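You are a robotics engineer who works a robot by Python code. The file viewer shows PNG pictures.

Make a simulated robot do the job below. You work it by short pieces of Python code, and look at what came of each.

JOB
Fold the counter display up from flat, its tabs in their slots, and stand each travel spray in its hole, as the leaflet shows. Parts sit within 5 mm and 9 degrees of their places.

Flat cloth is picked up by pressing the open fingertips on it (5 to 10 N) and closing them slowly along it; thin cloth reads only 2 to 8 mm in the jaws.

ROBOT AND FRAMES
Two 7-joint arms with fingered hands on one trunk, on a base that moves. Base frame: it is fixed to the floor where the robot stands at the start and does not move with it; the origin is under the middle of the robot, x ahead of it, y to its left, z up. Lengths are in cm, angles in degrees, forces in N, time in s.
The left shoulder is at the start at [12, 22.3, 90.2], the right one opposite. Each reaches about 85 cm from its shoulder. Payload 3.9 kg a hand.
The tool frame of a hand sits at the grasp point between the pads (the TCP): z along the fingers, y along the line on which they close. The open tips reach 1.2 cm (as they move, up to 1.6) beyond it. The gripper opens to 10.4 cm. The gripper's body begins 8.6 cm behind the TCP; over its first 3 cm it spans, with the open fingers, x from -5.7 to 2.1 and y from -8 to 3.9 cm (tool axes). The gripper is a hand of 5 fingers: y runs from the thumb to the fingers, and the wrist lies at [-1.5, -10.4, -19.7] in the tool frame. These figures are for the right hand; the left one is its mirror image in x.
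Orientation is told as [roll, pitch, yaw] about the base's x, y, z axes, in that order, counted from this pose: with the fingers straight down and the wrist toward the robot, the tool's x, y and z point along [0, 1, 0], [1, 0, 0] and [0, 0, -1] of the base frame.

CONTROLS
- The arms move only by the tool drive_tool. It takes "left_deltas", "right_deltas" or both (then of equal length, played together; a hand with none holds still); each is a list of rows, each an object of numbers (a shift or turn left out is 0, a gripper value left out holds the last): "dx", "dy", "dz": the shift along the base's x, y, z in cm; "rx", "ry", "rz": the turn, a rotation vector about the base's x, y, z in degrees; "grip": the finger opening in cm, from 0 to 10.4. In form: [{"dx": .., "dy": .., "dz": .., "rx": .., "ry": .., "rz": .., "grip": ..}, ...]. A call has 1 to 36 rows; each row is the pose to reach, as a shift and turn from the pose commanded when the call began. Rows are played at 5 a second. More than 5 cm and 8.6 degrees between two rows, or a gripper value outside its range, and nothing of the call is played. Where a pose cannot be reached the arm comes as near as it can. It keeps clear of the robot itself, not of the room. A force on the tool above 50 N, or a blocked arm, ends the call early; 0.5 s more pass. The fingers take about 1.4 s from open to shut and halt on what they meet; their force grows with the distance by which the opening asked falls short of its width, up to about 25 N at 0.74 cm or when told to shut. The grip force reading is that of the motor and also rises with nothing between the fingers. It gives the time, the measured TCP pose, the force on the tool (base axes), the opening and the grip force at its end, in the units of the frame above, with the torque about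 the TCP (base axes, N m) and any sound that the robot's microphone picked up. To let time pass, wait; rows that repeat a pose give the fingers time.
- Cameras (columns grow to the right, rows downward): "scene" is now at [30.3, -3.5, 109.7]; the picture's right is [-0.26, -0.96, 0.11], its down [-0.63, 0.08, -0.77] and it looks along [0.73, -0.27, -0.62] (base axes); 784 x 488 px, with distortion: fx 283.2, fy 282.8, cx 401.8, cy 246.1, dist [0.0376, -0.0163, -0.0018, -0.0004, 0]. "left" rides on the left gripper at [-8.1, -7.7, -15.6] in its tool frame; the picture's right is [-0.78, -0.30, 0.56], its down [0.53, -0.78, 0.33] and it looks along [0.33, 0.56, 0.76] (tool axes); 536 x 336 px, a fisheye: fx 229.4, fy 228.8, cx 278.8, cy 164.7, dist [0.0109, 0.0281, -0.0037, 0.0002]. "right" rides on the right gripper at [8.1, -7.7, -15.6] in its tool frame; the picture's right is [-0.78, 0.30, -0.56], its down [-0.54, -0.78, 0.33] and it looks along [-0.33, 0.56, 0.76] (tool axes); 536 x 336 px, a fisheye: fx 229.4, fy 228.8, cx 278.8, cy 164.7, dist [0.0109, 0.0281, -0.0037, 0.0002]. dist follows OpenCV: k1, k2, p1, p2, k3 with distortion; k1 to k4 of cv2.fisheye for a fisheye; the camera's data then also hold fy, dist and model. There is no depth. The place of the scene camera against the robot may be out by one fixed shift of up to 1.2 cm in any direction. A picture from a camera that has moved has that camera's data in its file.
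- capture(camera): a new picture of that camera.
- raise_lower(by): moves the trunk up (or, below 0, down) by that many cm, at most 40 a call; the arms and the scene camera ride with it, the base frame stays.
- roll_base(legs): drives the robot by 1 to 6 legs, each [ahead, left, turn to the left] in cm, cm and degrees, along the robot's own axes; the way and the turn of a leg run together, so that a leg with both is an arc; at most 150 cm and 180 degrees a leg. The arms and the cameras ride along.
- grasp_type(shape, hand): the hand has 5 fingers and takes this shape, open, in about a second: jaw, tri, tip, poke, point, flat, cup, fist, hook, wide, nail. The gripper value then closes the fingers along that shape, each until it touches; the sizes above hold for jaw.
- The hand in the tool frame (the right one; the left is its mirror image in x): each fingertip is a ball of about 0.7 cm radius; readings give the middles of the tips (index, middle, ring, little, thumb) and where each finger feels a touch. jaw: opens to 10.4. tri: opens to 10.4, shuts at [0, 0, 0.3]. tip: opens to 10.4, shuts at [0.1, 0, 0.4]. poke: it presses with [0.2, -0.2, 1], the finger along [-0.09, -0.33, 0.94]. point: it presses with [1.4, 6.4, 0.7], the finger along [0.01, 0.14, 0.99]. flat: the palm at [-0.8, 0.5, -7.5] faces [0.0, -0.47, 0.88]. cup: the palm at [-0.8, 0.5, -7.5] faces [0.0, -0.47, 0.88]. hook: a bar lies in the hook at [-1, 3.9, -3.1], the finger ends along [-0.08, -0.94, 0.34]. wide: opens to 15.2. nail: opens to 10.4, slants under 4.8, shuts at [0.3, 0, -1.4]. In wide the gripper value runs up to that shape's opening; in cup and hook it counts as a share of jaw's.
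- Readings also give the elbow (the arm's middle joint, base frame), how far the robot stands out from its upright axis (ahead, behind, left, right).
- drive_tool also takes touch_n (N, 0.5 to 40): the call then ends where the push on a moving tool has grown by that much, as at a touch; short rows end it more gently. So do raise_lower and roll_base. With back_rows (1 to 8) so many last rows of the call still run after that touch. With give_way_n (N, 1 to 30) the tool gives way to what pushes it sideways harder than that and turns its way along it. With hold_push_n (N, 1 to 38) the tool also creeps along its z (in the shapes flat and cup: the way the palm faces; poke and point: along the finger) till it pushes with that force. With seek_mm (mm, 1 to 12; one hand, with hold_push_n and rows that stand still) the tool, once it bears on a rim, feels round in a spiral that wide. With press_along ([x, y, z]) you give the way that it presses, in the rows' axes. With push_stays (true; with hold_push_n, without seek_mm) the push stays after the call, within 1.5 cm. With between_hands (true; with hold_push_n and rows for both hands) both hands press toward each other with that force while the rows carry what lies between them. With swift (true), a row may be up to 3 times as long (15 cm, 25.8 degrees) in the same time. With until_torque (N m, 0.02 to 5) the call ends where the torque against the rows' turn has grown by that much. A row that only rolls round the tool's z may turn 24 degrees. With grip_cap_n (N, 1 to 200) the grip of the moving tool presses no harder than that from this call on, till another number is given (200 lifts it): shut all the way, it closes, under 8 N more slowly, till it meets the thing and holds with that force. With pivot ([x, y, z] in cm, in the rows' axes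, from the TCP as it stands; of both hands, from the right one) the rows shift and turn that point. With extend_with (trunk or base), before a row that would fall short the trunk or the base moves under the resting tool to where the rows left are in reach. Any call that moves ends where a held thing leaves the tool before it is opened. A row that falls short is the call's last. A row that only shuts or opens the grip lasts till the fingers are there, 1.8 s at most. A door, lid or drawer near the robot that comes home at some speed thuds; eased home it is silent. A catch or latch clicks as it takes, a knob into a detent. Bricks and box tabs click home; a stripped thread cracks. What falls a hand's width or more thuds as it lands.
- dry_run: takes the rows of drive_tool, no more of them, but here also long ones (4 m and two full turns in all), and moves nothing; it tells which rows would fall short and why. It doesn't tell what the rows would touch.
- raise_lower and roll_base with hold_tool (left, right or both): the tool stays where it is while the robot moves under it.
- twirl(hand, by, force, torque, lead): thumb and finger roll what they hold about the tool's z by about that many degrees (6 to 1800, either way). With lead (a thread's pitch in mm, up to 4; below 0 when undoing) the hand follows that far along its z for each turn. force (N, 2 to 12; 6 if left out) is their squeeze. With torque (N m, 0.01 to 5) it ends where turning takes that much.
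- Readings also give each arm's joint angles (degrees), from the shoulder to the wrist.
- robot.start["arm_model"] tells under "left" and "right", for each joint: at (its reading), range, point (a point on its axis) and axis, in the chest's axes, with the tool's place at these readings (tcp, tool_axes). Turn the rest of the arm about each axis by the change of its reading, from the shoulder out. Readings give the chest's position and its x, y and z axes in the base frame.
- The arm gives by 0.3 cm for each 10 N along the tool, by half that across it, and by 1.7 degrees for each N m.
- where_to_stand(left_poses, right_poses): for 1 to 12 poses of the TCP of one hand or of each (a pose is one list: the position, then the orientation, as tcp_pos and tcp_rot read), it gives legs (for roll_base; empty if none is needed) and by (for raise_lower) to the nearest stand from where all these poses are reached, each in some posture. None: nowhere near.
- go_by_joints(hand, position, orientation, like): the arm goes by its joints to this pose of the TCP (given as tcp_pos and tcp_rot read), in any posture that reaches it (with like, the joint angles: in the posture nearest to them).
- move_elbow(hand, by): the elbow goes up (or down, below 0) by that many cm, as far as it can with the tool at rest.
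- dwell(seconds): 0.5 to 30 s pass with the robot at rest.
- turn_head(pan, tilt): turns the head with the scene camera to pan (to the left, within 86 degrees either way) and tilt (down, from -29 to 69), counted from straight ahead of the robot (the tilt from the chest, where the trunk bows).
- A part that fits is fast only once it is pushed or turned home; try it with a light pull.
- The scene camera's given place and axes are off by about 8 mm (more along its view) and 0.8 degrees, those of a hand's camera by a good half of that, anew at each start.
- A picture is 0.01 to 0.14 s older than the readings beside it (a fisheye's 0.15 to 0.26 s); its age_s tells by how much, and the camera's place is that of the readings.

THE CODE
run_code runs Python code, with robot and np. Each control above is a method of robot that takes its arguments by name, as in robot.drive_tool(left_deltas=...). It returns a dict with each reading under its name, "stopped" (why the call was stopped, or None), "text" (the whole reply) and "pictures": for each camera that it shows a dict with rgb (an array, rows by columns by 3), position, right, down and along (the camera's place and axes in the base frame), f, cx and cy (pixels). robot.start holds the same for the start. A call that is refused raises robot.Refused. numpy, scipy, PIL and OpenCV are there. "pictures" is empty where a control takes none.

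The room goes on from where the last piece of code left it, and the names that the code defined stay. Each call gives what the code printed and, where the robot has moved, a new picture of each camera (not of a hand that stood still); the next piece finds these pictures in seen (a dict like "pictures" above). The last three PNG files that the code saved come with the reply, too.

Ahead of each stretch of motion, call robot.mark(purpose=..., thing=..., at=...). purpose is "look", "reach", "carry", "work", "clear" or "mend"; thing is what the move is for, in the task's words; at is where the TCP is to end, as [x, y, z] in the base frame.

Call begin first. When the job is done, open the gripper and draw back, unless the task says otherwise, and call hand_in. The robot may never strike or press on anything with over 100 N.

Request:
begin()

```text
The code runs in /workdir/runs/start0.
t: 0.0
left_tcp_pos: [49.96, -7.01, 110.23]
left_tcp_rot: [0.1, 0.0, -0.1]
left_ft_force: [1.1, -0.4, -0.1]
left_moment: [-0.02, -0.02, 0.04]
left_width: 10.36
left_grip_force: 0.0
left_shape: jaw
left_fingertips: [[-0.65, 5.71, 0.26], [1.14, 5.93, 0.36], [2.79, 5.94, 0.03], [4.35, 5.67, -1.9], [-0.06, -5.92, 0.13]]
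left_joint angles: [153.4, -3.0, -63.2, 63.4, 80.7, -115.3, 65.2]
left_elbow: [36.16, 18.99, 111.9]
right_tcp_pos: [32.42, -38.58, 107.64]
right_tcp_rot: [0.2, 0.0, 0.0]
right_ft_force: [0.0, 0.9, 0.4]
right_moment: [-0.01, 0.0, 0.01]
right_width: 10.37
right_grip_force: 0.1
right_shape: jaw
right_fingertips: [[0.61, 5.75, 0.21], [-1.07, 5.86, 0.42], [-2.88, 5.92, -0.01], [-4.33, 5.64, -1.88], [-0.03, -5.91, 0.19]]
right_joint angles: [62.2, 129.5, 11.5, 102.8, 131.5, -92.6, 17.1]
right_elbow: [-0.04, -47.34, 107.85]
trunk travel left (down, up): [-5.4, 33.7]
robot x, y, heading: [0.33, -0.04, 0.0]
stands out: [57.5, 45.7, 28.1, 55.2]
chest position: [8.52, -0.13, 91.79]
chest axes: [[0.9202, 0.0008, -0.3914], [0.0, 1.0, 0.0021], [0.3914, -0.0019, 0.9202]]
head pan, tilt: [-16.5, 16.6]
at 0 s; pictures: scene, right, left
```

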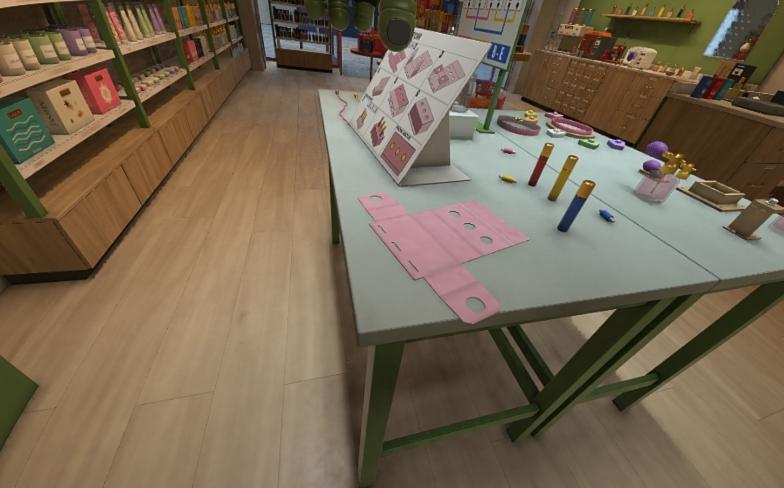

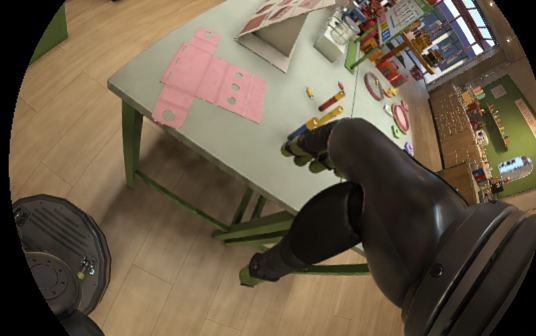

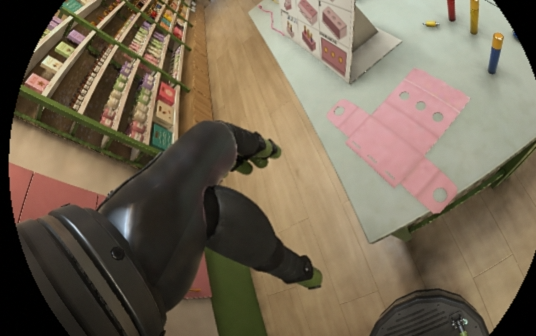

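```python
import cv2, numpy as np
from PIL import Image
print(robot.start.keys())
P = robot.start['pictures']
for k,v in P.items():
    print(k, {a:(b if a!='rgb' else b.shape) for a,b in v.items()})
def crop(p, x0,y0,x1,y1, s, name):
    im = p['rgb'] if isinstance(p,dict) else p
    c = np.asarray(im)[y0:y1,x0:x1]
    c = cv2.resize(c,None,fx=s,fy=s,interpolation=cv2.INTER_CUBIC)
    Image.fromarray(c).save(name)
crop(P['scene'],340,20,520,200,6,'a.png')
crop(P['scene'],340,130,620,340,4,'b.png')
crop(P['left'],260,0,536,230,4,'c.png')
print(robot.start['arm_model'])
print([m for m in dir(robot) if not m.startswith('_')])
```

```text
dict_keys(['stopped', 'text', 't', 'left_tcp_pos', 'left_tcp_rot', 'left_ft_force', 'left_moment', 'left_width', 'left_grip_force', 'left_shape', 'left_fingertips', 'left_joint angles', 'left_elbow', 'right_tcp_pos', 'right_tcp_rot', 'right_ft_force', 'right_moment', 'right_width', 'right_grip_force', 'right_shape', 'right_fingertips', 'right_joint angles', 'right_elbow', 'trunk travel left (down, up)', 'robot x, y, heading', 'stands out', 'chest position', 'chest axes', 'head pan, tilt', 'pictures', 'arm_model'])
scene {'position': array([ 30.3,  -3.5, 109.7]), 'right': array([-0.2618, -0.9589,  0.1093]), 'down': array([-0.6275,  0.083 , -0.7742]), 'along': array([ 0.7333, -0.2713, -0.6234]), 'f': 283.2, 'cx': 401.8, 'cy': 246.1, 'fy': 282.8, 'dist': array([ 0.0376, -0.0163, -0.0018, -0.0004,  0.    ]), 'model': 'radial', 'age_s': 0.034, 'rgb': (488, 784, 3)}
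right {'position': array([ 24.74, -30.43, 123.21]), 'right': array([ 0.2961, -0.7769,  0.5555]), 'down': array([-0.7773, -0.534 , -0.3325]), 'along': array([ 0.5551, -0.3334, -0.7621]), 'f': 229.4, 'cx': 278.8, 'cy': 164.7, 'fy': 228.8, 'dist': array([ 0.0109,  0.0281, -0.0037,  0.0002]), 'model': 'fisheye', 'age_s': 0.175, 'rgb': (336, 536, 3)}
left {'position': array([ 42.25, -15.26, 125.74]), 'right': array([-0.2966, -0.7752, -0.5578]), 'down': array([-0.778 ,  0.5349, -0.3297]), 'along': array([ 0.5539,  0.3362, -0.7616]), 'f': 229.4, 'cx': 278.8, 'cy': 164.7, 'fy': 228.8, 'dist': array([ 0.0109,  0.0281, -0.0037,  0.0002]), 'model': 'fisheye', 'age_s': 0.173, 'rgb': (336, 536, 3)}
{'left': {'at': [153.4, -3.0, -63.16, 63.42, 80.66, -115.27, 65.21], 'range': [[-66.0, 170.0], [-23.0, 147.0], [-147.0, 147.0], [2.0, 144.0], [-164.0, 164.0], [-115.0, 115.0], [-172.0, 172.0]], 'point': [[3.83, 15.54, -0.02], [3.83, 22.49, -0.03], [8.21, 21.99, 8.75], [17.57, 19.04, 29.58], [17.0, 11.82, 36.3], [13.27, -5.02, 47.49], [18.03, -5.04, 44.74]], 'axis': [[-0.0008, -1.0, 0.0019], [-0.895, 0.0016, 0.4461], [-0.4454, 0.051, -0.8939], [0.7877, -0.4523, -0.4183], [0.1814, 0.8191, -0.5442], [-0.4532, -0.4215, -0.7855], [-0.8667, 0.0022, 0.4989]], 'slides': [False, False, False, False, False, False, False], 'tcp': [30.6, -6.58, 33.44], 'tool_axes': [[0.0007, 1.0, -0.0032], [0.92, 0.0006, 0.3919], [0.3919, -0.0033, -0.92]]}, 'right': {'at': [62.2, 129.54, 11.51, 102.84, 131.53, -92.6, 17.15], 'range': [[-66.0, 170.0], [-23.0, 147.0], [-147.0, 147.0], [2.0, 144.0], [-164.0, 164.0], [-115.0, 115.0], [-172.0, 172.0]], 'point': [[3.8, -15.17, 0.04], [3.8, -22.12, 0.05], [-1.75, -29.69, 2.98], [-14.05, -47.09, 11.67], [-10.78, -45.67, 20.89], [-1.81, -39.57, 38.36], [2.96, -39.58, 35.61]],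 'axis': [[-0.0008, -1.0, 0.0019], [-0.4647, -0.0013, -0.8854], [-0.5643, -0.7702, 0.2973], [-0.7613, 0.6247, 0.1733], [0.4366, 0.2965, 0.8494], [0.146, -0.955, 0.2583], [0.867, -0.0022, -0.4983]], 'slides': [False, False, False, False, False, False, False], 'tcp': [15.54, -38.13, 24.31], 'tool_axes': [[0.0009, 1.0, -0.0028], [0.9197, 0.0002, 0.3925], [0.3925, -0.0029, -0.9197]]}}
['Refused', 'start']
at 0 s; pictures: a.png, b.png, c.png
```

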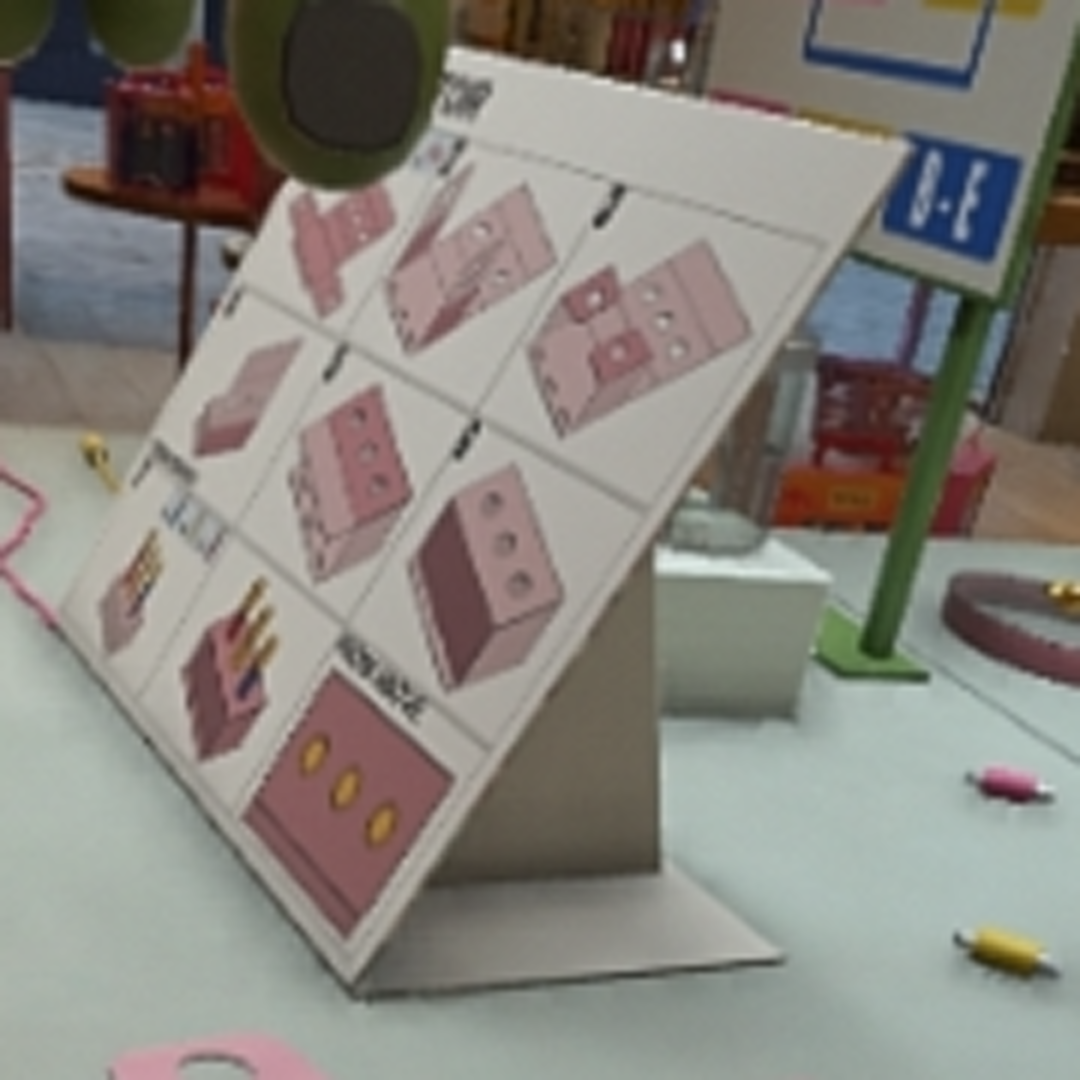

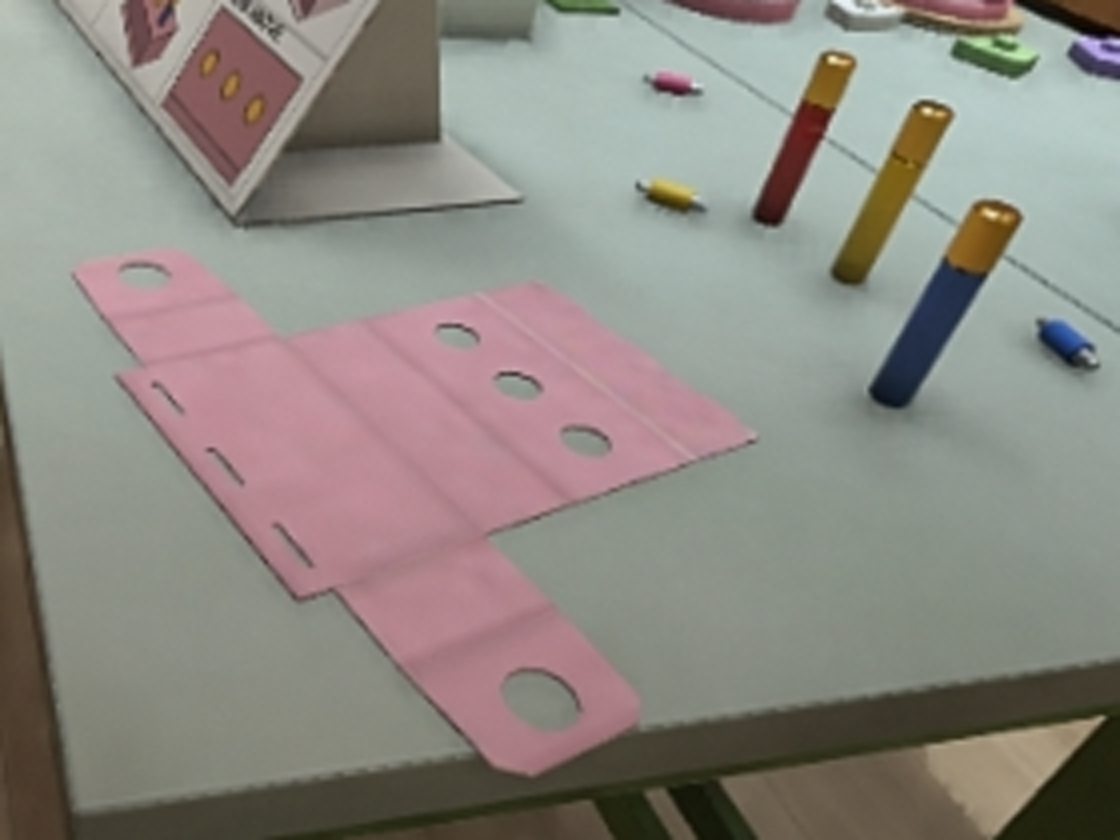

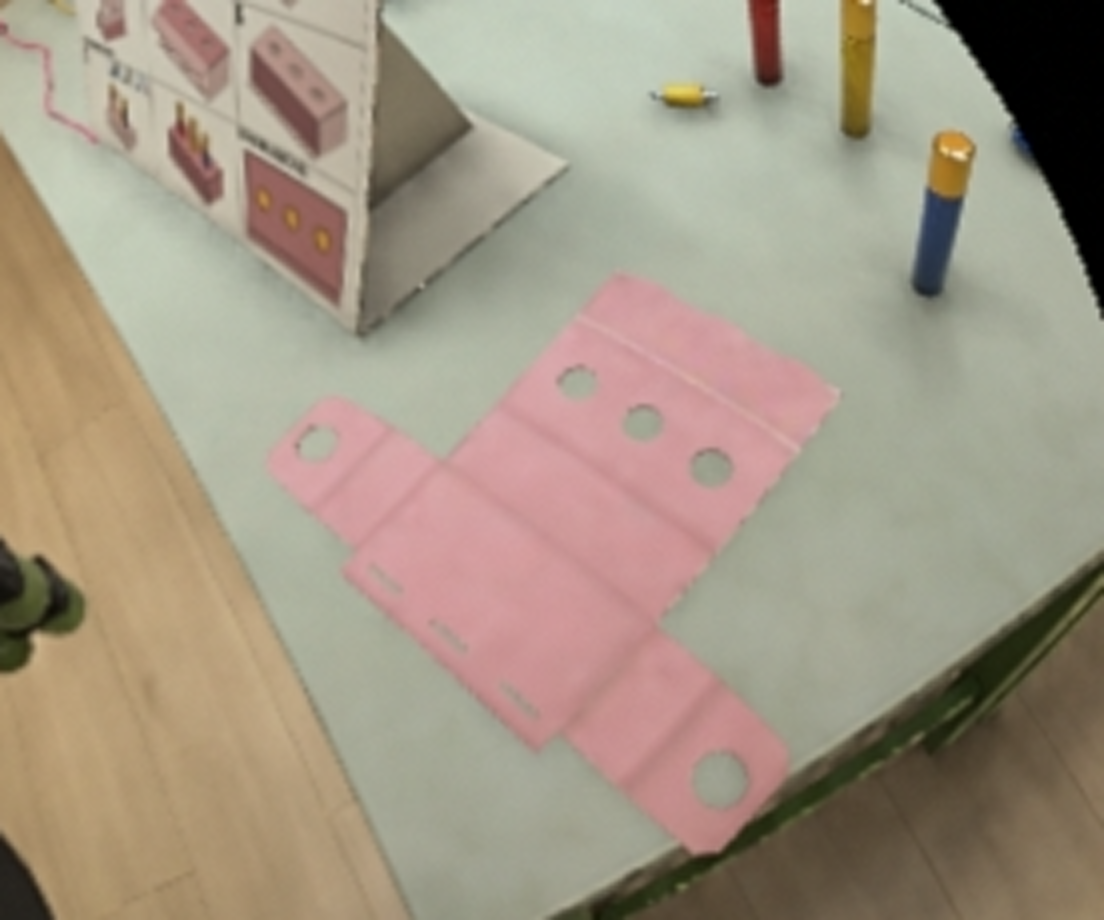

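```python
from scipy.spatial.transform import Rotation as Rot
from scipy.optimize import least_squares
np.set_printoptions(precision=2, suppress=True, linewidth=150)
def Kof(p): return np.array([[p['f'],0,p['cx']],[0,p['fy'],p['cy']],[0,0,1.]])
def Rof(p):
    R=np.array([p['right'],p['down'],p['along']],float)
    u,s,vt=np.linalg.svd(R); return u@vt
def ray(p,uv):
    uv=np.array(uv,float).reshape(-1,1,2)
    if p['model']=='fisheye':
        x=(uv[:,0,0]-p['cx'])/p['f']; y=(uv[:,0,1]-p['cy'])/p['fy']
        td=np.hypot(x,y); t=td.copy(); k=p['dist']
        for _ in range(30):
            t=td/(1+k[0]*t**2+k[1]*t**4+k[2]*t**6+k[3]*t**8)
        d=np.stack([np.sin(t)*x/td,np.sin(t)*y/td,np.cos(t)],1)
    else:
        n=cv2.undistortPointsIter(uv,Kof(p),np.array(p['dist'],float),None,None,(3,100,1e-9)).reshape(-1,2)
        d=np.c_[n,np.ones(len(n))]
    d=d@Rof(p); d/=np.linalg.norm(d,axis=1)[:,None]
    return d
def proj(p,X):
    X=np.array(X,float).reshape(-1,3)
    c=(X-p['position'])@Rof(p).T
    k=p['dist']
    if p['model']=='fisheye':
        r=np.hypot(c[:,0],c[:,1])+1e-12; t=np.arctan2(r,c[:,2])
        td=t*(1+k[0]*t**2+k[1]*t**4+k[2]*t**6+k[3]*t**8)
        x=td*c[:,0]/r; y=td*c[:,1]/r
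    else:
        z=np.where(c[:,2]>1e-3,c[:,2],1e-3)
        a=c[:,0]/z; b=c[:,1]/z; r2=np.minimum(a*a+b*b,4.0)
        s=1+k[0]*r2+k[1]*r2**2+k[4]*r2**3
        x=a*s+2*k[2]*a*b+k[3]*(r2+2*a*a); y=b*s+k[2]*(r2+2*b*b)+2*k[3]*a*b
    return np.c_[x*p['f']+p['cx'],y*p['fy']+p['cy']]
def onz(p,uv,z):
    d=ray(p,uv); t=(z-p['position'][2])/d[:,2]
    return p['position']+d*t[:,None]
def tri(obs):
    A=np.zeros((3,3)); b=np.zeros(3)
    for p,uv in obs:
        d=ray(p,uv)[0]; M=np.eye(3)-np.outer(d,d); A+=M; b+=M@p['position']
    X=np.linalg.solve(A,b)
    return X,[np.round(proj(p,X)[0]-uv,1) for p,uv in obs]
def warp(p,O,U,V,nu,nv):
    gu,gv=np.meshgrid(np.arange(nu),np.arange(nv))
    X=np.array(O)+gu.reshape(-1,1)*np.array(U)+gv.reshape(-1,1)*np.array(V)
    uv=proj(p,X).astype(np.float32)
    return cv2.remap(np.asarray(p['rgb']),uv[:,0].reshape(nv,nu),uv[:,1].reshape(nv,nu),cv2.INTER_CUBIC)
def cs(x,y,x0,y0,s): return ((x+.5)/s-.5+x0,(y+.5)/s-.5+y0)
S,L,R_=P['scene'],P['left'],P['right']
for n,a,b in [('hole far',(145,275),(315,443)),('hole near',(540,698),(720,780)),('h1',(456,335),(577,382)),('h2',(517,385),(643,422)),('h3',(585,440),(711,467)),('c1',(117,377),(343,573)),('c2',(299,599),(540,752)),('c3',(759,437),(840,392)),('c4',(535,281),(622,272)),('leaf',(240,223),(362,335)),('leaf2',(522,199),(568,165)),('blue',(890,395),(927,287))]:
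    print(n,tri([(S,cs(*a,340,130,4)),(L,cs(*b,260,0,4))]))
crop(R_,100,0,380,180,4,'c.png')
```

```text
hole far (array([ 78.03, -15.03,  81.56]), [array([2.9, 1.3]), array([-2.5,  0.3])])
hole near (array([ 49.08, -22.25,  82.55]), [array([7.3, 2.8]), array([-5. , -0.6])])
h1 (array([ 71.3 , -29.28,  81.46]), [array([4.8, 1.6]), array([-4.2,  0.2])])
h2 (array([ 66.83, -30.43,  81.56]), [array([5.4, 1.7]), array([-4.6,  0.1])])
h3 (array([ 62.38, -31.5 ,  81.72]), [array([6. , 1.8]), array([-4.8, -0. ])])
c1 (array([ 69.18, -12.11,  81.81]), [array([3.7, 1.6]), array([-3. ,  0.3])])
c2 (array([ 54.68, -15.85,  82.42]), [array([5.8, 2.2]), array([-4.3, -0.1])])
c3 (array([ 61.67, -40.03,  81.61]), [array([6.7, 1.7]), array([-5.2, -0.1])])
c4 (array([ 76.07, -36.28,  81.29]), [array([5.7, 1.6]), array([-5. ,  0.5])])
leaf (array([ 83.36, -21.5 ,  81.36]), [array([3.4, 1.4]), array([-3.1,  0.4])])
leaf2 (array([ 85.96, -40.28,  81.04]), [array([4.5, 1.3]), array([-4. ,  0.5])])
blue (array([ 63.43, -48.68,  81.94]), [array([7.7, 1.4]), array([-5.7,  0.1])])
at 0 s; pictures: c.png
```

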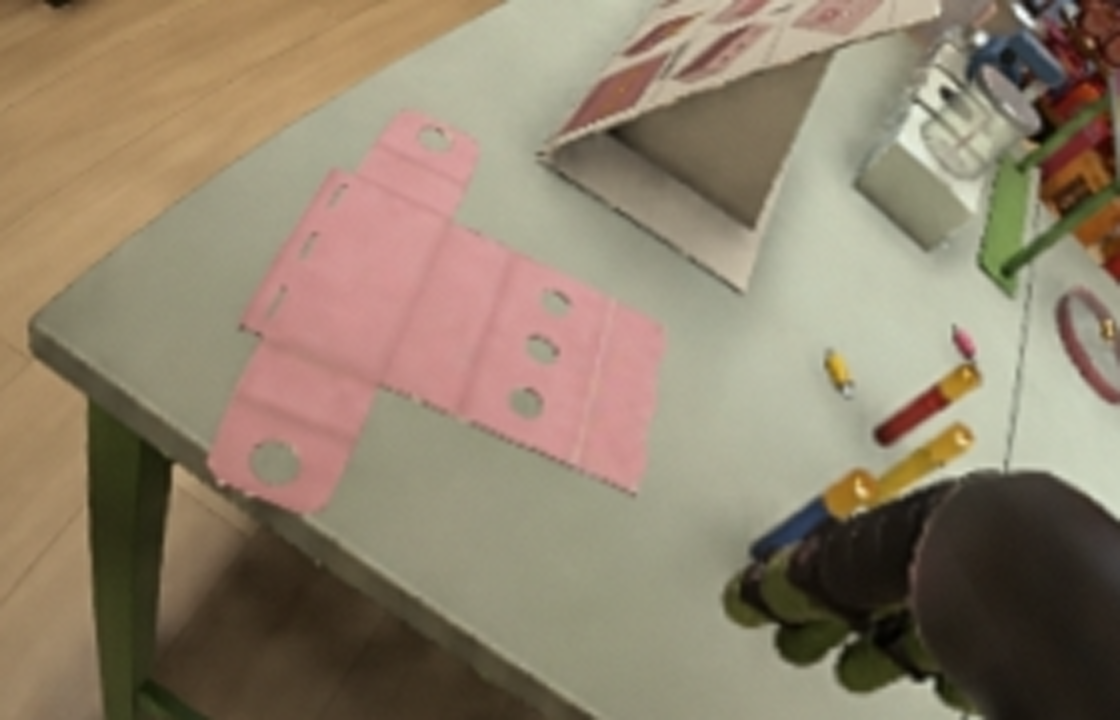

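```python
pts={'hole far':((145,275),(315,443),(433,138)),'hole near':((540,698),(720,780),(274,462)),'h1':((456,335),(577,382),(555,301)),'h2':((517,385),(643,422),(542,348)),'h3':((585,440),(711,467),(526,402)),'c1':((117,377),(343,573),(333,168)),'c2':((299,599),(540,752),(240,328)),'c3':((759,437),(840,392),(635,495)),'c4':((535,281),(622,272),(665,322)),'leaf':((240,223),(362,335),(540,157)),'leaf2':((522,199),(568,165),(744,293))}
for n,(a,b,c) in pts.items():
    print(n,tri([(R_,cs(*c,100,0,4)),(L,cs(*b,260,0,4))]), tri([(R_,cs(*c,100,0,4)),(S,cs(*a,340,130,4))]))
im=warp(S,[130,10,81.5],[0,-.1,0],[-.1,0,0],1000,1000); Image.fromarray(im).save('a.png')
# floor map
ims=[warp(p,[200,200,0],[0,-.5,0],[-.5,0,0],600,600) for p in (S,L)]
Image.fromarray(np.hstack(ims)).save('b.png')
```

```text
hole far (array([ 74.6 , -15.34,  85.04]), [array([ 1.1, -0.2]), array([-0.2,  1.3])]) (array([ 77.43, -14.23,  82.4 ]), [array([-0.2,  0.5]), array([-0.3, -0.8])])
hole near (array([ 48.05, -22.45,  84.45]), [array([ 1.2, -0.2]), array([-0.4,  1.4])]) (array([ 49.61, -21.73,  82.12]), [array([ 0.7, -1.3]), array([0.8, 2.3])])
h1 (array([ 68.3 , -28.71,  84.96]), [array([ 0.8, -0.2]), array([-0.1,  0.9])]) (array([ 71.8 , -28.44,  81.61]), [array([-0.1,  0.2]), array([-0.1, -0.2])])
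h2 (array([ 64.23, -29.85,  84.96]), [array([ 0.7, -0.2]), array([-0.1,  0.9])]) (array([ 67.53, -29.67,  81.53]), [array([-0. ,  0.1]), array([-0. , -0.1])])
h3 (array([ 60.28, -30.98,  84.67]), [array([ 0.9, -0.2]), array([-0.2,  1.1])]) (array([ 63.12, -30.86,  81.49]), [array([ 0.2, -0.3]), array([0.2, 0.5])])
c1 (array([ 66.68, -12.74,  85.  ]), [array([ 1. , -0.1]), array([-0.3,  1.1])]) (array([ 69.22, -11.42,  82.3 ]), [array([-0.2,  0.5]), array([-0.2, -0.7])])
c2 (array([ 53.48, -16.3 ,  84.42]), [array([ 1.2, -0.1]), array([-0.4,  1.4])]) (array([ 55.12, -15.25,  82.23]), [array([ 0.4, -0.8]), array([0.4, 1.3])])
c3 (array([ 59.68, -39.16,  84.29]), [array([ 0.8, -0.2]), array([-0.2,  1. ])]) (array([ 62.7 , -39.73,  80.98]), [array([ 0.3, -0.7]), array([0.4, 1. ])])
c4 (array([ 72.  , -35.02,  85.72]), [array([ 0.2, -0.1]), array([-0. ,  0.3])]) (array([ 77.35, -35.56,  81.18]), [array([-0.3,  0.6]), array([-0.2, -0.8])])
leaf (array([ 78.83, -21.41,  85.61]), [array([ 0.5, -0.1]), array([-0.1,  0.6])]) (array([ 83.39, -20.58,  81.99]), [array([-0.3,  0.8]), array([-0.4, -1.2])])
leaf2 (array([ 81.44, -38.82,  84.96]), [array([ 0.2, -0.1]), array([-0. ,  0.3])]) (array([ 87.14, -39.66,  80.92]), [array([-0.1,  0.3]), array([-0.1, -0.4])])
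at 0 s; pictures: a.png, b.png
```

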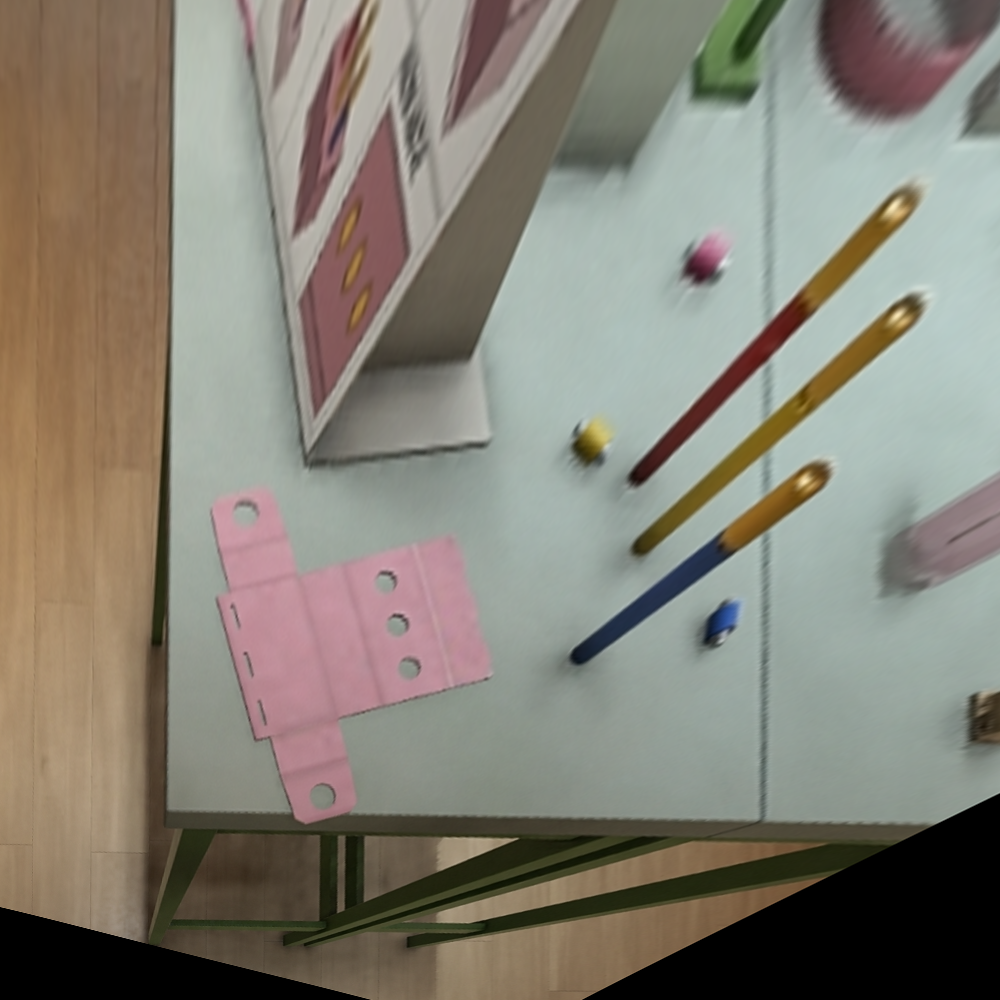

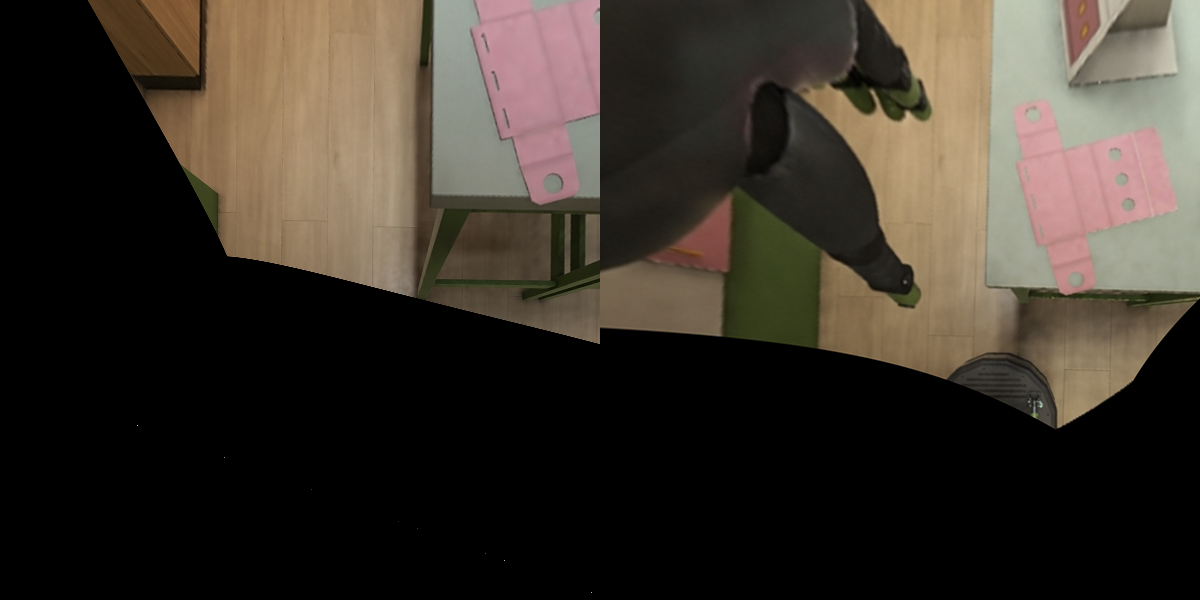

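```python
br=onz(S,[cs(352,992,340,20,6)],82)[0]; bl=onz(S,[cs(58,618,340,20,6)],82)[0]
print(br,bl,np.linalg.norm(bl-br))
u=(bl-br)/np.linalg.norm(bl-br)
d=ray(S,[cs(912,145,340,20,6)])[0]; t=((br-S['position'])@u)/(d@u); tr=S['position']+t*d
print(tr,np.linalg.norm(tr-br))
W=np.linalg.norm(bl-br); H=np.linalg.norm(tr-br); v=(tr-br)/H
s=.04
im=warp(S,tr+u*(W+1)+v,-u*s,-v*s,int((W+2)/s),int((H+2)/s)); Image.fromarray(im).save('a.png')
crop(S,350,180,540,330,6,'b.png')
crop(L,320,55,480,220,6,'c.png')
```

```text
[ 83.06 -20.27  82.  ] [124.74 -15.25  82.  ] 41.98326775503908
[ 84.82 -34.87 107.38] 29.329847497702556
at 0 s; pictures: a.png, b.png, c.png
```

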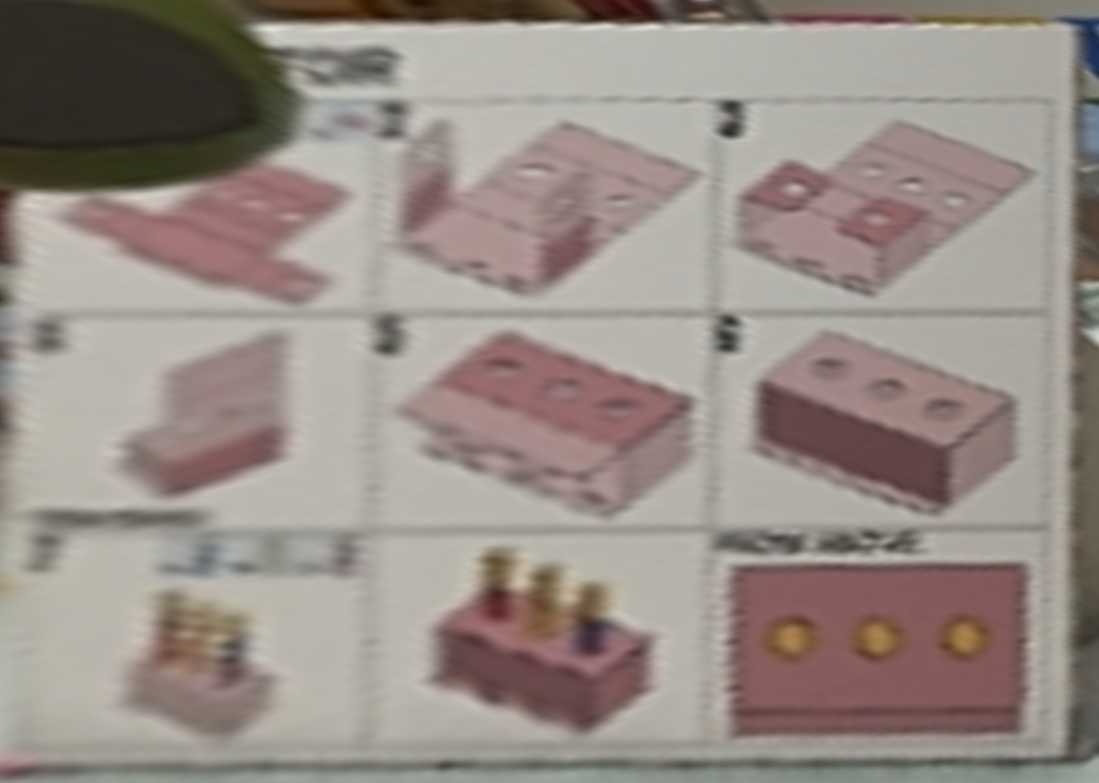

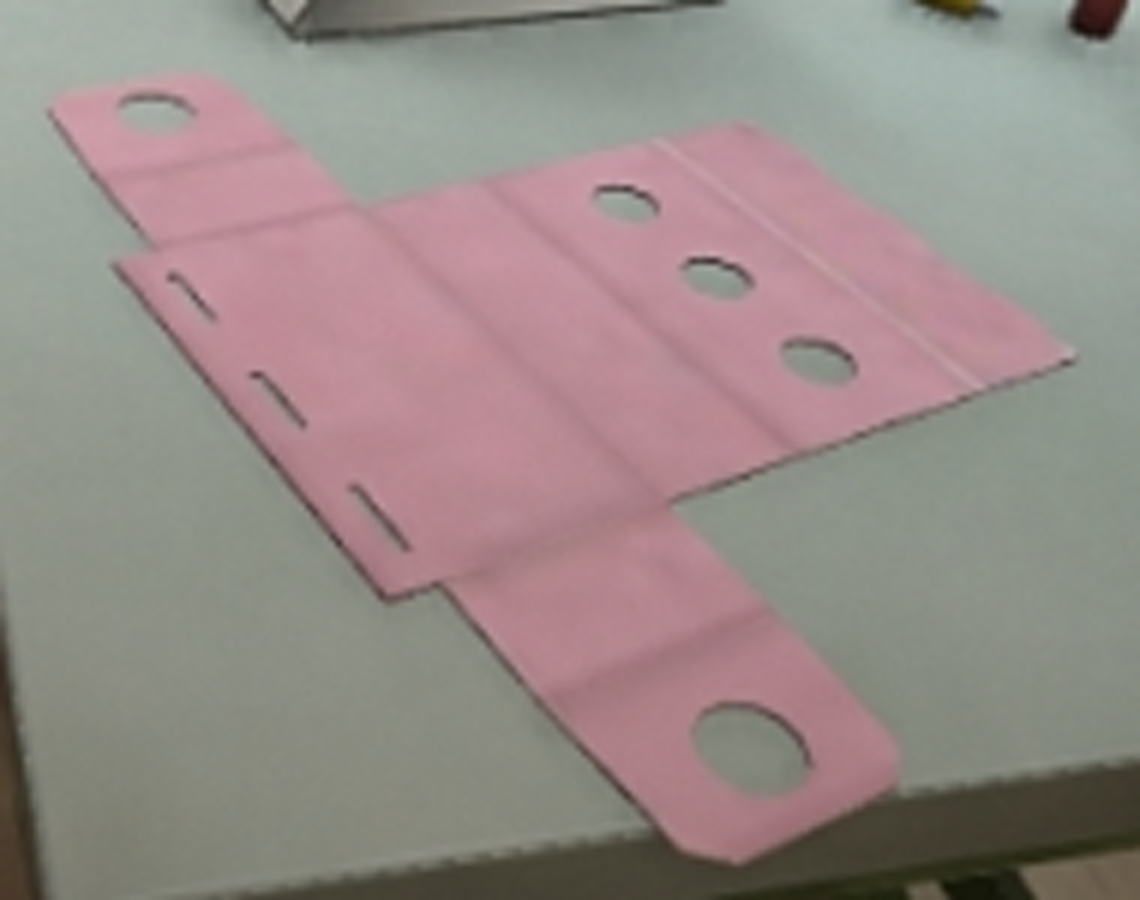

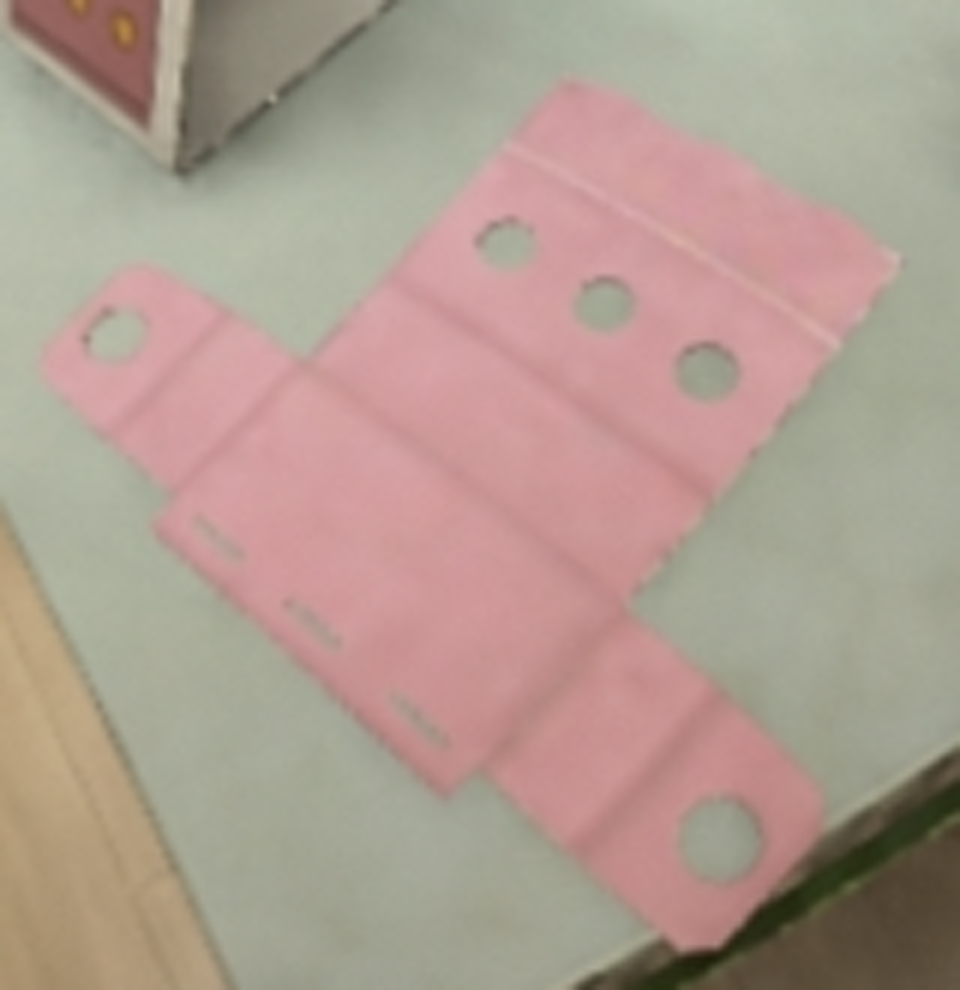

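```python
LOG=[('start',robot.start)]
ALL=[dict(P)]
def show(r,keys=None):
    for k,v in r.items():
        if k in('pictures','text','arm_model'): continue
        if keys is None or any(s in k for s in keys): print(k,':',v)
robot.mark(purpose='reach',thing='counter display',at=[64,-23,90])
r=robot.raise_lower(by=20,hold_tool='both')
print(r['text'])
LOG.append(('raise',r))
```

```text
t: 3.5
left_tcp_pos: [49.78, -6.96, 110.09]
left_tcp_rot: [0.1, 0.0, -0.1]
left_ft_force: [-0.6, 0.6, 0.0]
left_moment: [-0.03, 0.02, 0.01]
left_width: 10.36
left_grip_force: 0.0
left_shape: jaw
left_fingertips: [[-0.65, 5.71, 0.26], [1.14, 5.93, 0.36], [2.79, 5.94, 0.03], [4.35, 5.67, -1.9], [-0.06, -5.92, 0.13]]
left_joint angles: [111.5, 6.2, -81.5, 86.9, 70.4, -94.9, 78.4]
left_elbow: [34.21, 23.64, 123.56]
right_tcp_pos: [32.27, -38.63, 107.62]
right_tcp_rot: [0.2, 0.1, 0.0]
right_ft_force: [1.0, 0.4, -0.8]
right_moment: [0.01, 0.01, -0.06]
right_width: 10.37
right_grip_force: 0.1
right_shape: jaw
right_fingertips: [[0.61, 5.75, 0.21], [-1.07, 5.86, 0.42], [-2.88, 5.92, -0.01], [-4.33, 5.64, -1.88], [-0.03, -5.91, 0.19]]
right_joint angles: [54.1, 113.1, -27.8, 132.1, 98.8, -65.4, 31.9]
right_elbow: [-5.24, -52.84, 122.25]
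trunk travel left (down, up): [-25.4, 13.7]
robot x, y, heading: [0.33, -0.04, 0.0]
stands out: [57.4, 39.3, 29.7, 60.7]
chest position: [-0.88, -0.26, 113.76]
chest axes: [[0.9975, 0.0002, -0.0705], [0.0, 1.0, 0.0021], [0.0705, -0.0021, 0.9975]]
head pan, tilt: [-16.5, 16.6]
at 4 s; pictures: scene
```

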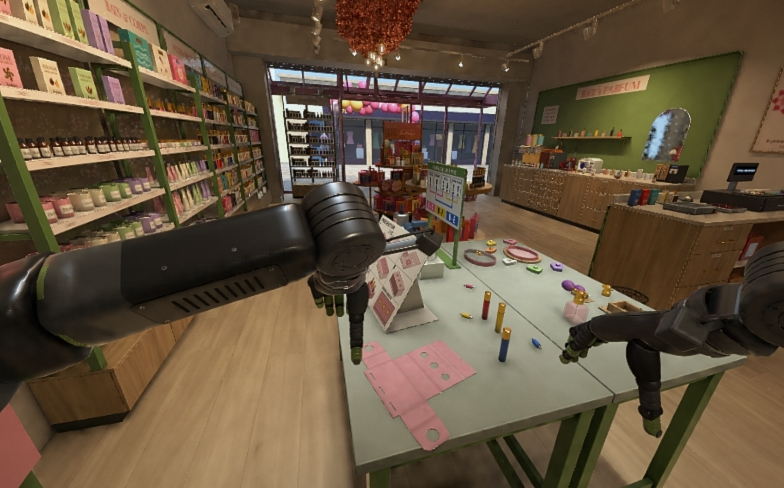

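```python
ALL.append(dict(seen)); print(seen.keys(), seen['scene']['position'])
AM=robot.start['arm_model']
R0=np.array([[0,1,0],[1,0,0],[0,0,-1.]]).T
def Rrpy(rpy): return Rot.from_euler('xyz',rpy,degrees=True).as_matrix()@R0
def rpyR(R): return Rot.from_matrix(R@R0.T).as_euler('xyz',degrees=True)
def fk(h,q,cp,cR,pts=False):
    m=AM[h]; R=np.eye(3); t=np.zeros(3); ps=[]
    for i in range(7):
        a=np.array(m['axis'][i]); a=a/np.linalg.norm(a); p=np.array(m['point'][i])
        ps.append(cp+cR@(R@p+t))
        Ri=Rot.from_rotvec(a*np.radians(q[i]-m['at'][i])).as_matrix()
        t=t+R@(p-Ri@p); R=R@Ri
    X=cp+cR@(R@np.array(m['tcp'])+t); A=cR@R@np.array(m['tool_axes']).T
    return (X,A,np.array(ps)) if pts else (X,A)
def chest(r): return np.array(r['chest position']),np.array(r['chest axes']).T
cp,cR=chest(r)
for h in('left','right'):
    X,A,ps=fk(h,r[h+'_joint angles'],cp,cR,True); print(X,rpyR(A),r[h+'_tcp_pos'],r[h+'_elbow']); print(ps); print((ps[4:]-X)@A)
def ik(h,X,A,cp,cR,q0,w=0.02):
    lo,hi=np.array(AM[h]['range']).T
    def f(q):
        x,a=fk(h,q,cp,cR)
        return np.r_[x-X,Rot.from_matrix(a@A.T).as_rotvec()*30,w*(q-q0)*0.1]
    s=least_squares(f,np.clip(q0,lo+1,hi-1),bounds=(lo,hi),max_nfev=60)
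    return s.x,np.linalg.norm(s.fun[:6])
crop(seen['scene'],280,170,480,370,5,'a.png')
crop(seen['scene'],540,280,784,450,4,'b.png')
```

```text
dict_keys(['scene', 'right', 'left']) [ 13.82  -3.56 137.95]
[ 49.66  -6.93 110.24] [-0.03  0.1  -0.07] [49.78, -6.96, 110.09] [34.21, 23.64, 123.56]
[[  2.94  15.28 113.5 ]
 [  2.94  22.23 113.51]
 [ 12.26  23.29 116.45]
 [ 34.11  23.78 123.69]
 [ 37.04  14.66 126.09]
 [ 39.26  -5.41 129.98]
 [ 42.55  -5.42 125.58]]
[[ 21.57 -12.67 -15.84]
 [  1.5  -10.43 -19.72]
 [  1.49  -7.13 -15.33]]
[ 32.22 -38.46 107.71] [ 0.01  0.03 -0.  ] [32.27, -38.63, 107.62] [-5.24, -52.84, 122.25]
[[  2.91 -15.43 113.5 ]
 [  2.91 -22.38 113.49]
 [ -0.06 -31.42 115.97]
 [ -5.19 -52.87 122.54]
 [  3.96 -49.84 124.72]
 [ 21.79 -39.95 127.44]
 [ 25.1  -39.95 123.04]]
[[-11.38 -28.27 -17.  ]
 [ -1.49 -10.44 -19.73]
 [ -1.49  -7.13 -15.33]]
at 4 s; pictures: a.png, b.png
```

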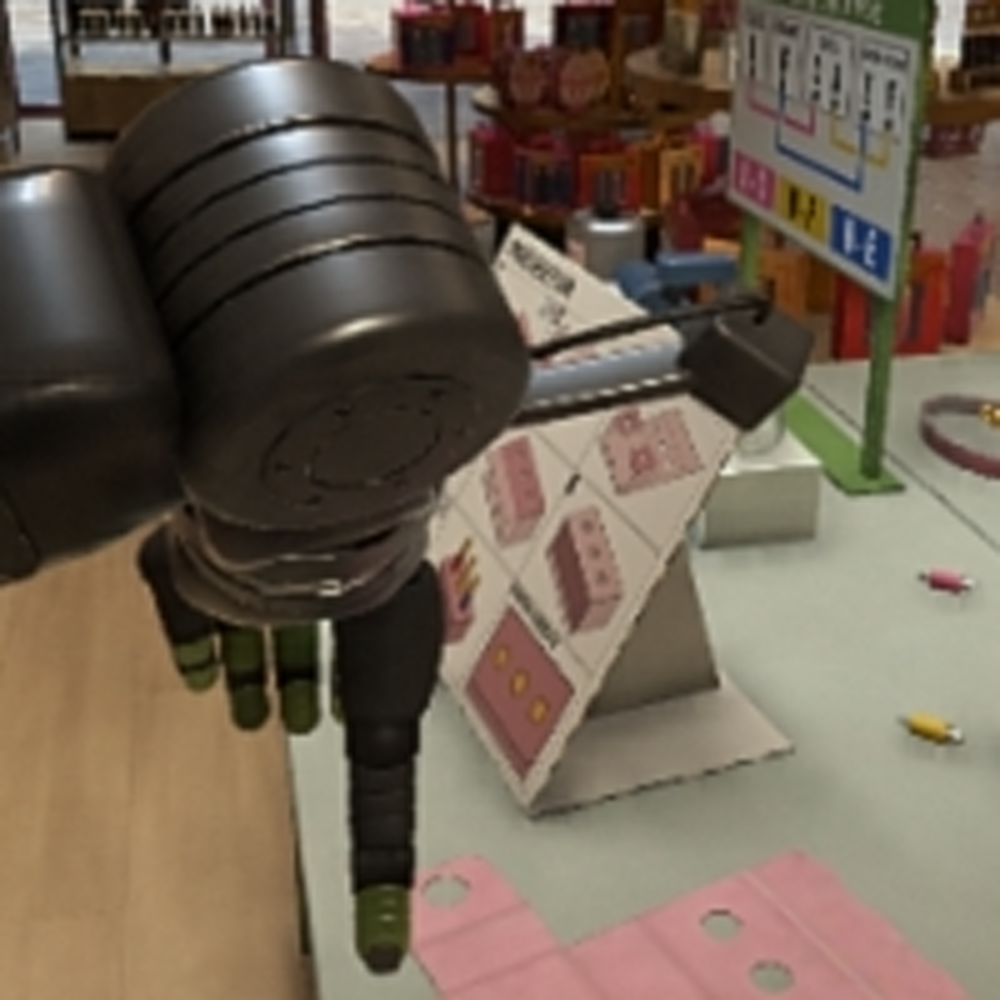

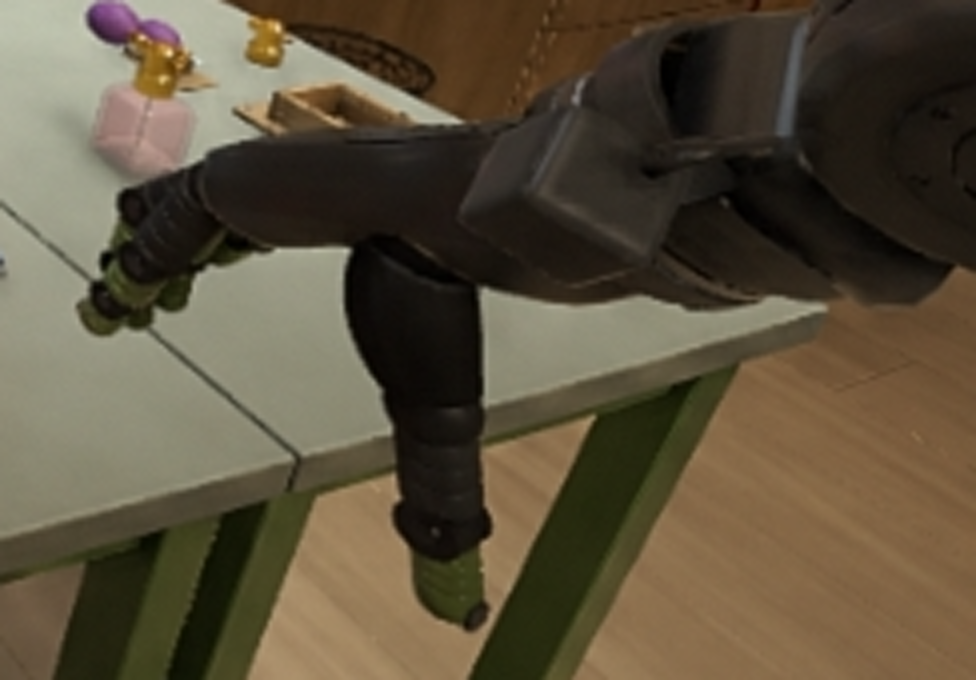

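```python
robot.mark(purpose='reach',thing='counter display',at=[53,-12,110])
r=robot.roll_base(legs=[[14,19,-25]])
show(r,['robot x','stopped','stands'])
x,y,hd=r['robot x, y, heading']
e_end=np.hypot(x-14.33,y-18.96)
th=np.radians(-25); Vm=lambda th:np.array([[np.sin(th),-(1-np.cos(th))],[1-np.cos(th),np.sin(th)]])/th
tw=Vm(th)@[14,19]+[.33,-.04]; e_tw=np.hypot(x-tw[0],y-tw[1]); print(e_end,e_tw)
TWIST=e_tw<e_end
def leg_to(r,X,Y,Hd):
    x,y,hd=r['robot x, y, heading']; c,s=np.cos(np.radians(hd)),np.sin(np.radians(hd))
    d=np.array([[c,s],[-s,c]])@[X-x,Y-y]; t=Hd-hd
    if TWIST and abs(t)>1e-3: d=np.linalg.solve(Vm(np.radians(t)),d)
    return [float(d[0]),float(d[1]),float(t)]
if min(e_end,e_tw)<2 and abs(e_end-e_tw)>2 and not r['stopped']:
    lg=leg_to(r,51,39,-80); print(lg)
    r=robot.roll_base(legs=[lg])
    r=robot.turn_head(pan=8,tilt=42)
    print(r['text'])
```

```text
stopped : None
robot x, y, heading : [17.99, 15.67, -25.6]
stands out : [57.5, 39.3, 29.7, 60.7]
4.9213514404074 0.31400126040225934
[1.4278029170249773, 41.95705014253589, -54.4]
t: 10.2
left_tcp_pos: [53.24, -11.04, 110.28]
left_tcp_rot: [0.1, 0.1, -79.5]
left_ft_force: [0.9, 0.9, -0.4]
left_moment: [0.0, 0.01, 0.05]
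left_width: 10.36
left_grip_force: 0.1
left_shape: jaw
left_fingertips: [[-0.65, 5.71, 0.26], [1.14, 5.93, 0.36], [2.79, 5.94, 0.03], [4.35, 5.67, -1.9], [-0.06, -5.92, 0.13]]
left_joint angles: [111.7, 6.1, -81.5, 86.6, 70.4, -94.9, 78.3]
left_elbow: [80.67, 10.3, 123.7]
right_tcp_pos: [19.12, 0.45, 107.57]
right_tcp_rot: [0.1, 0.1, -79.5]
right_ft_force: [-0.2, -0.2, -0.1]
right_moment: [0.01, 0.0, 0.0]
right_width: 10.37
right_grip_force: 0.0
right_shape: jaw
right_fingertips: [[0.61, 5.75, 0.21], [-1.07, 5.86, 0.42], [-2.88, 5.92, -0.01], [-4.33, 5.64, -1.88], [-0.03, -5.91, 0.19]]
right_joint angles: [54.1, 113.1, -27.7, 131.9, 98.9, -65.4, 31.8]
right_elbow: [-2.02, 34.68, 122.72]
trunk travel left (down, up): [-25.3, 13.9]
robot x, y, heading: [50.86, 39.14, -79.7]
stands out: [57.5, 39.3, 29.6, 60.7]
chest position: [50.78, 40.13, 113.78]
chest axes: [[0.1811, -0.9809, -0.0706], [0.9834, 0.1814, 0.0022], [0.0107, -0.0698, 0.9975]]
head pan, tilt: [7.9, 42.0]
at 10 s; pictures: scene, right, left
```

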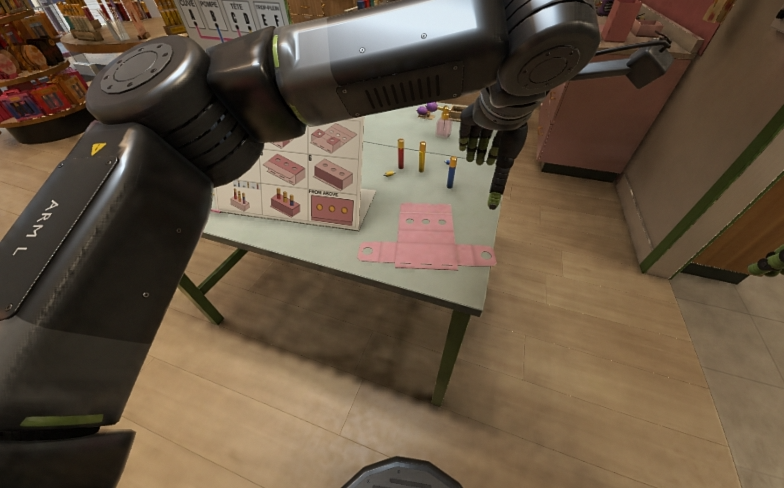

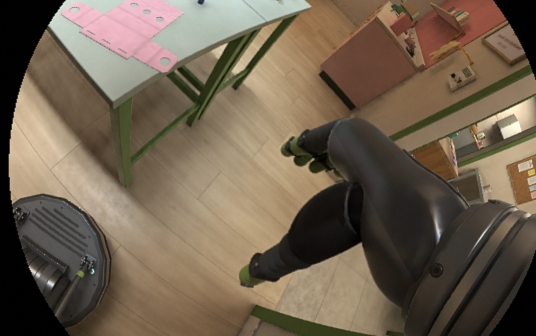

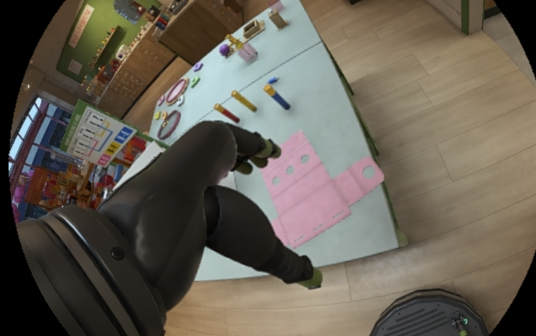

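```python
ALL.append(dict(seen)); LOG.append(('stand',r))
im=warp(seen['scene'],tr+u*(W+1)+v,-u*s,-v*s,int((W+2)/s),int((H+2)/s)); Image.fromarray(im).save('a.png')
crop(seen['scene'],345,125,515,325,6,'b.png')
crop(seen['left'],200,70,420,290,5,'c.png')
```

```text
at 10 s; pictures: a.png, b.png, c.png
```

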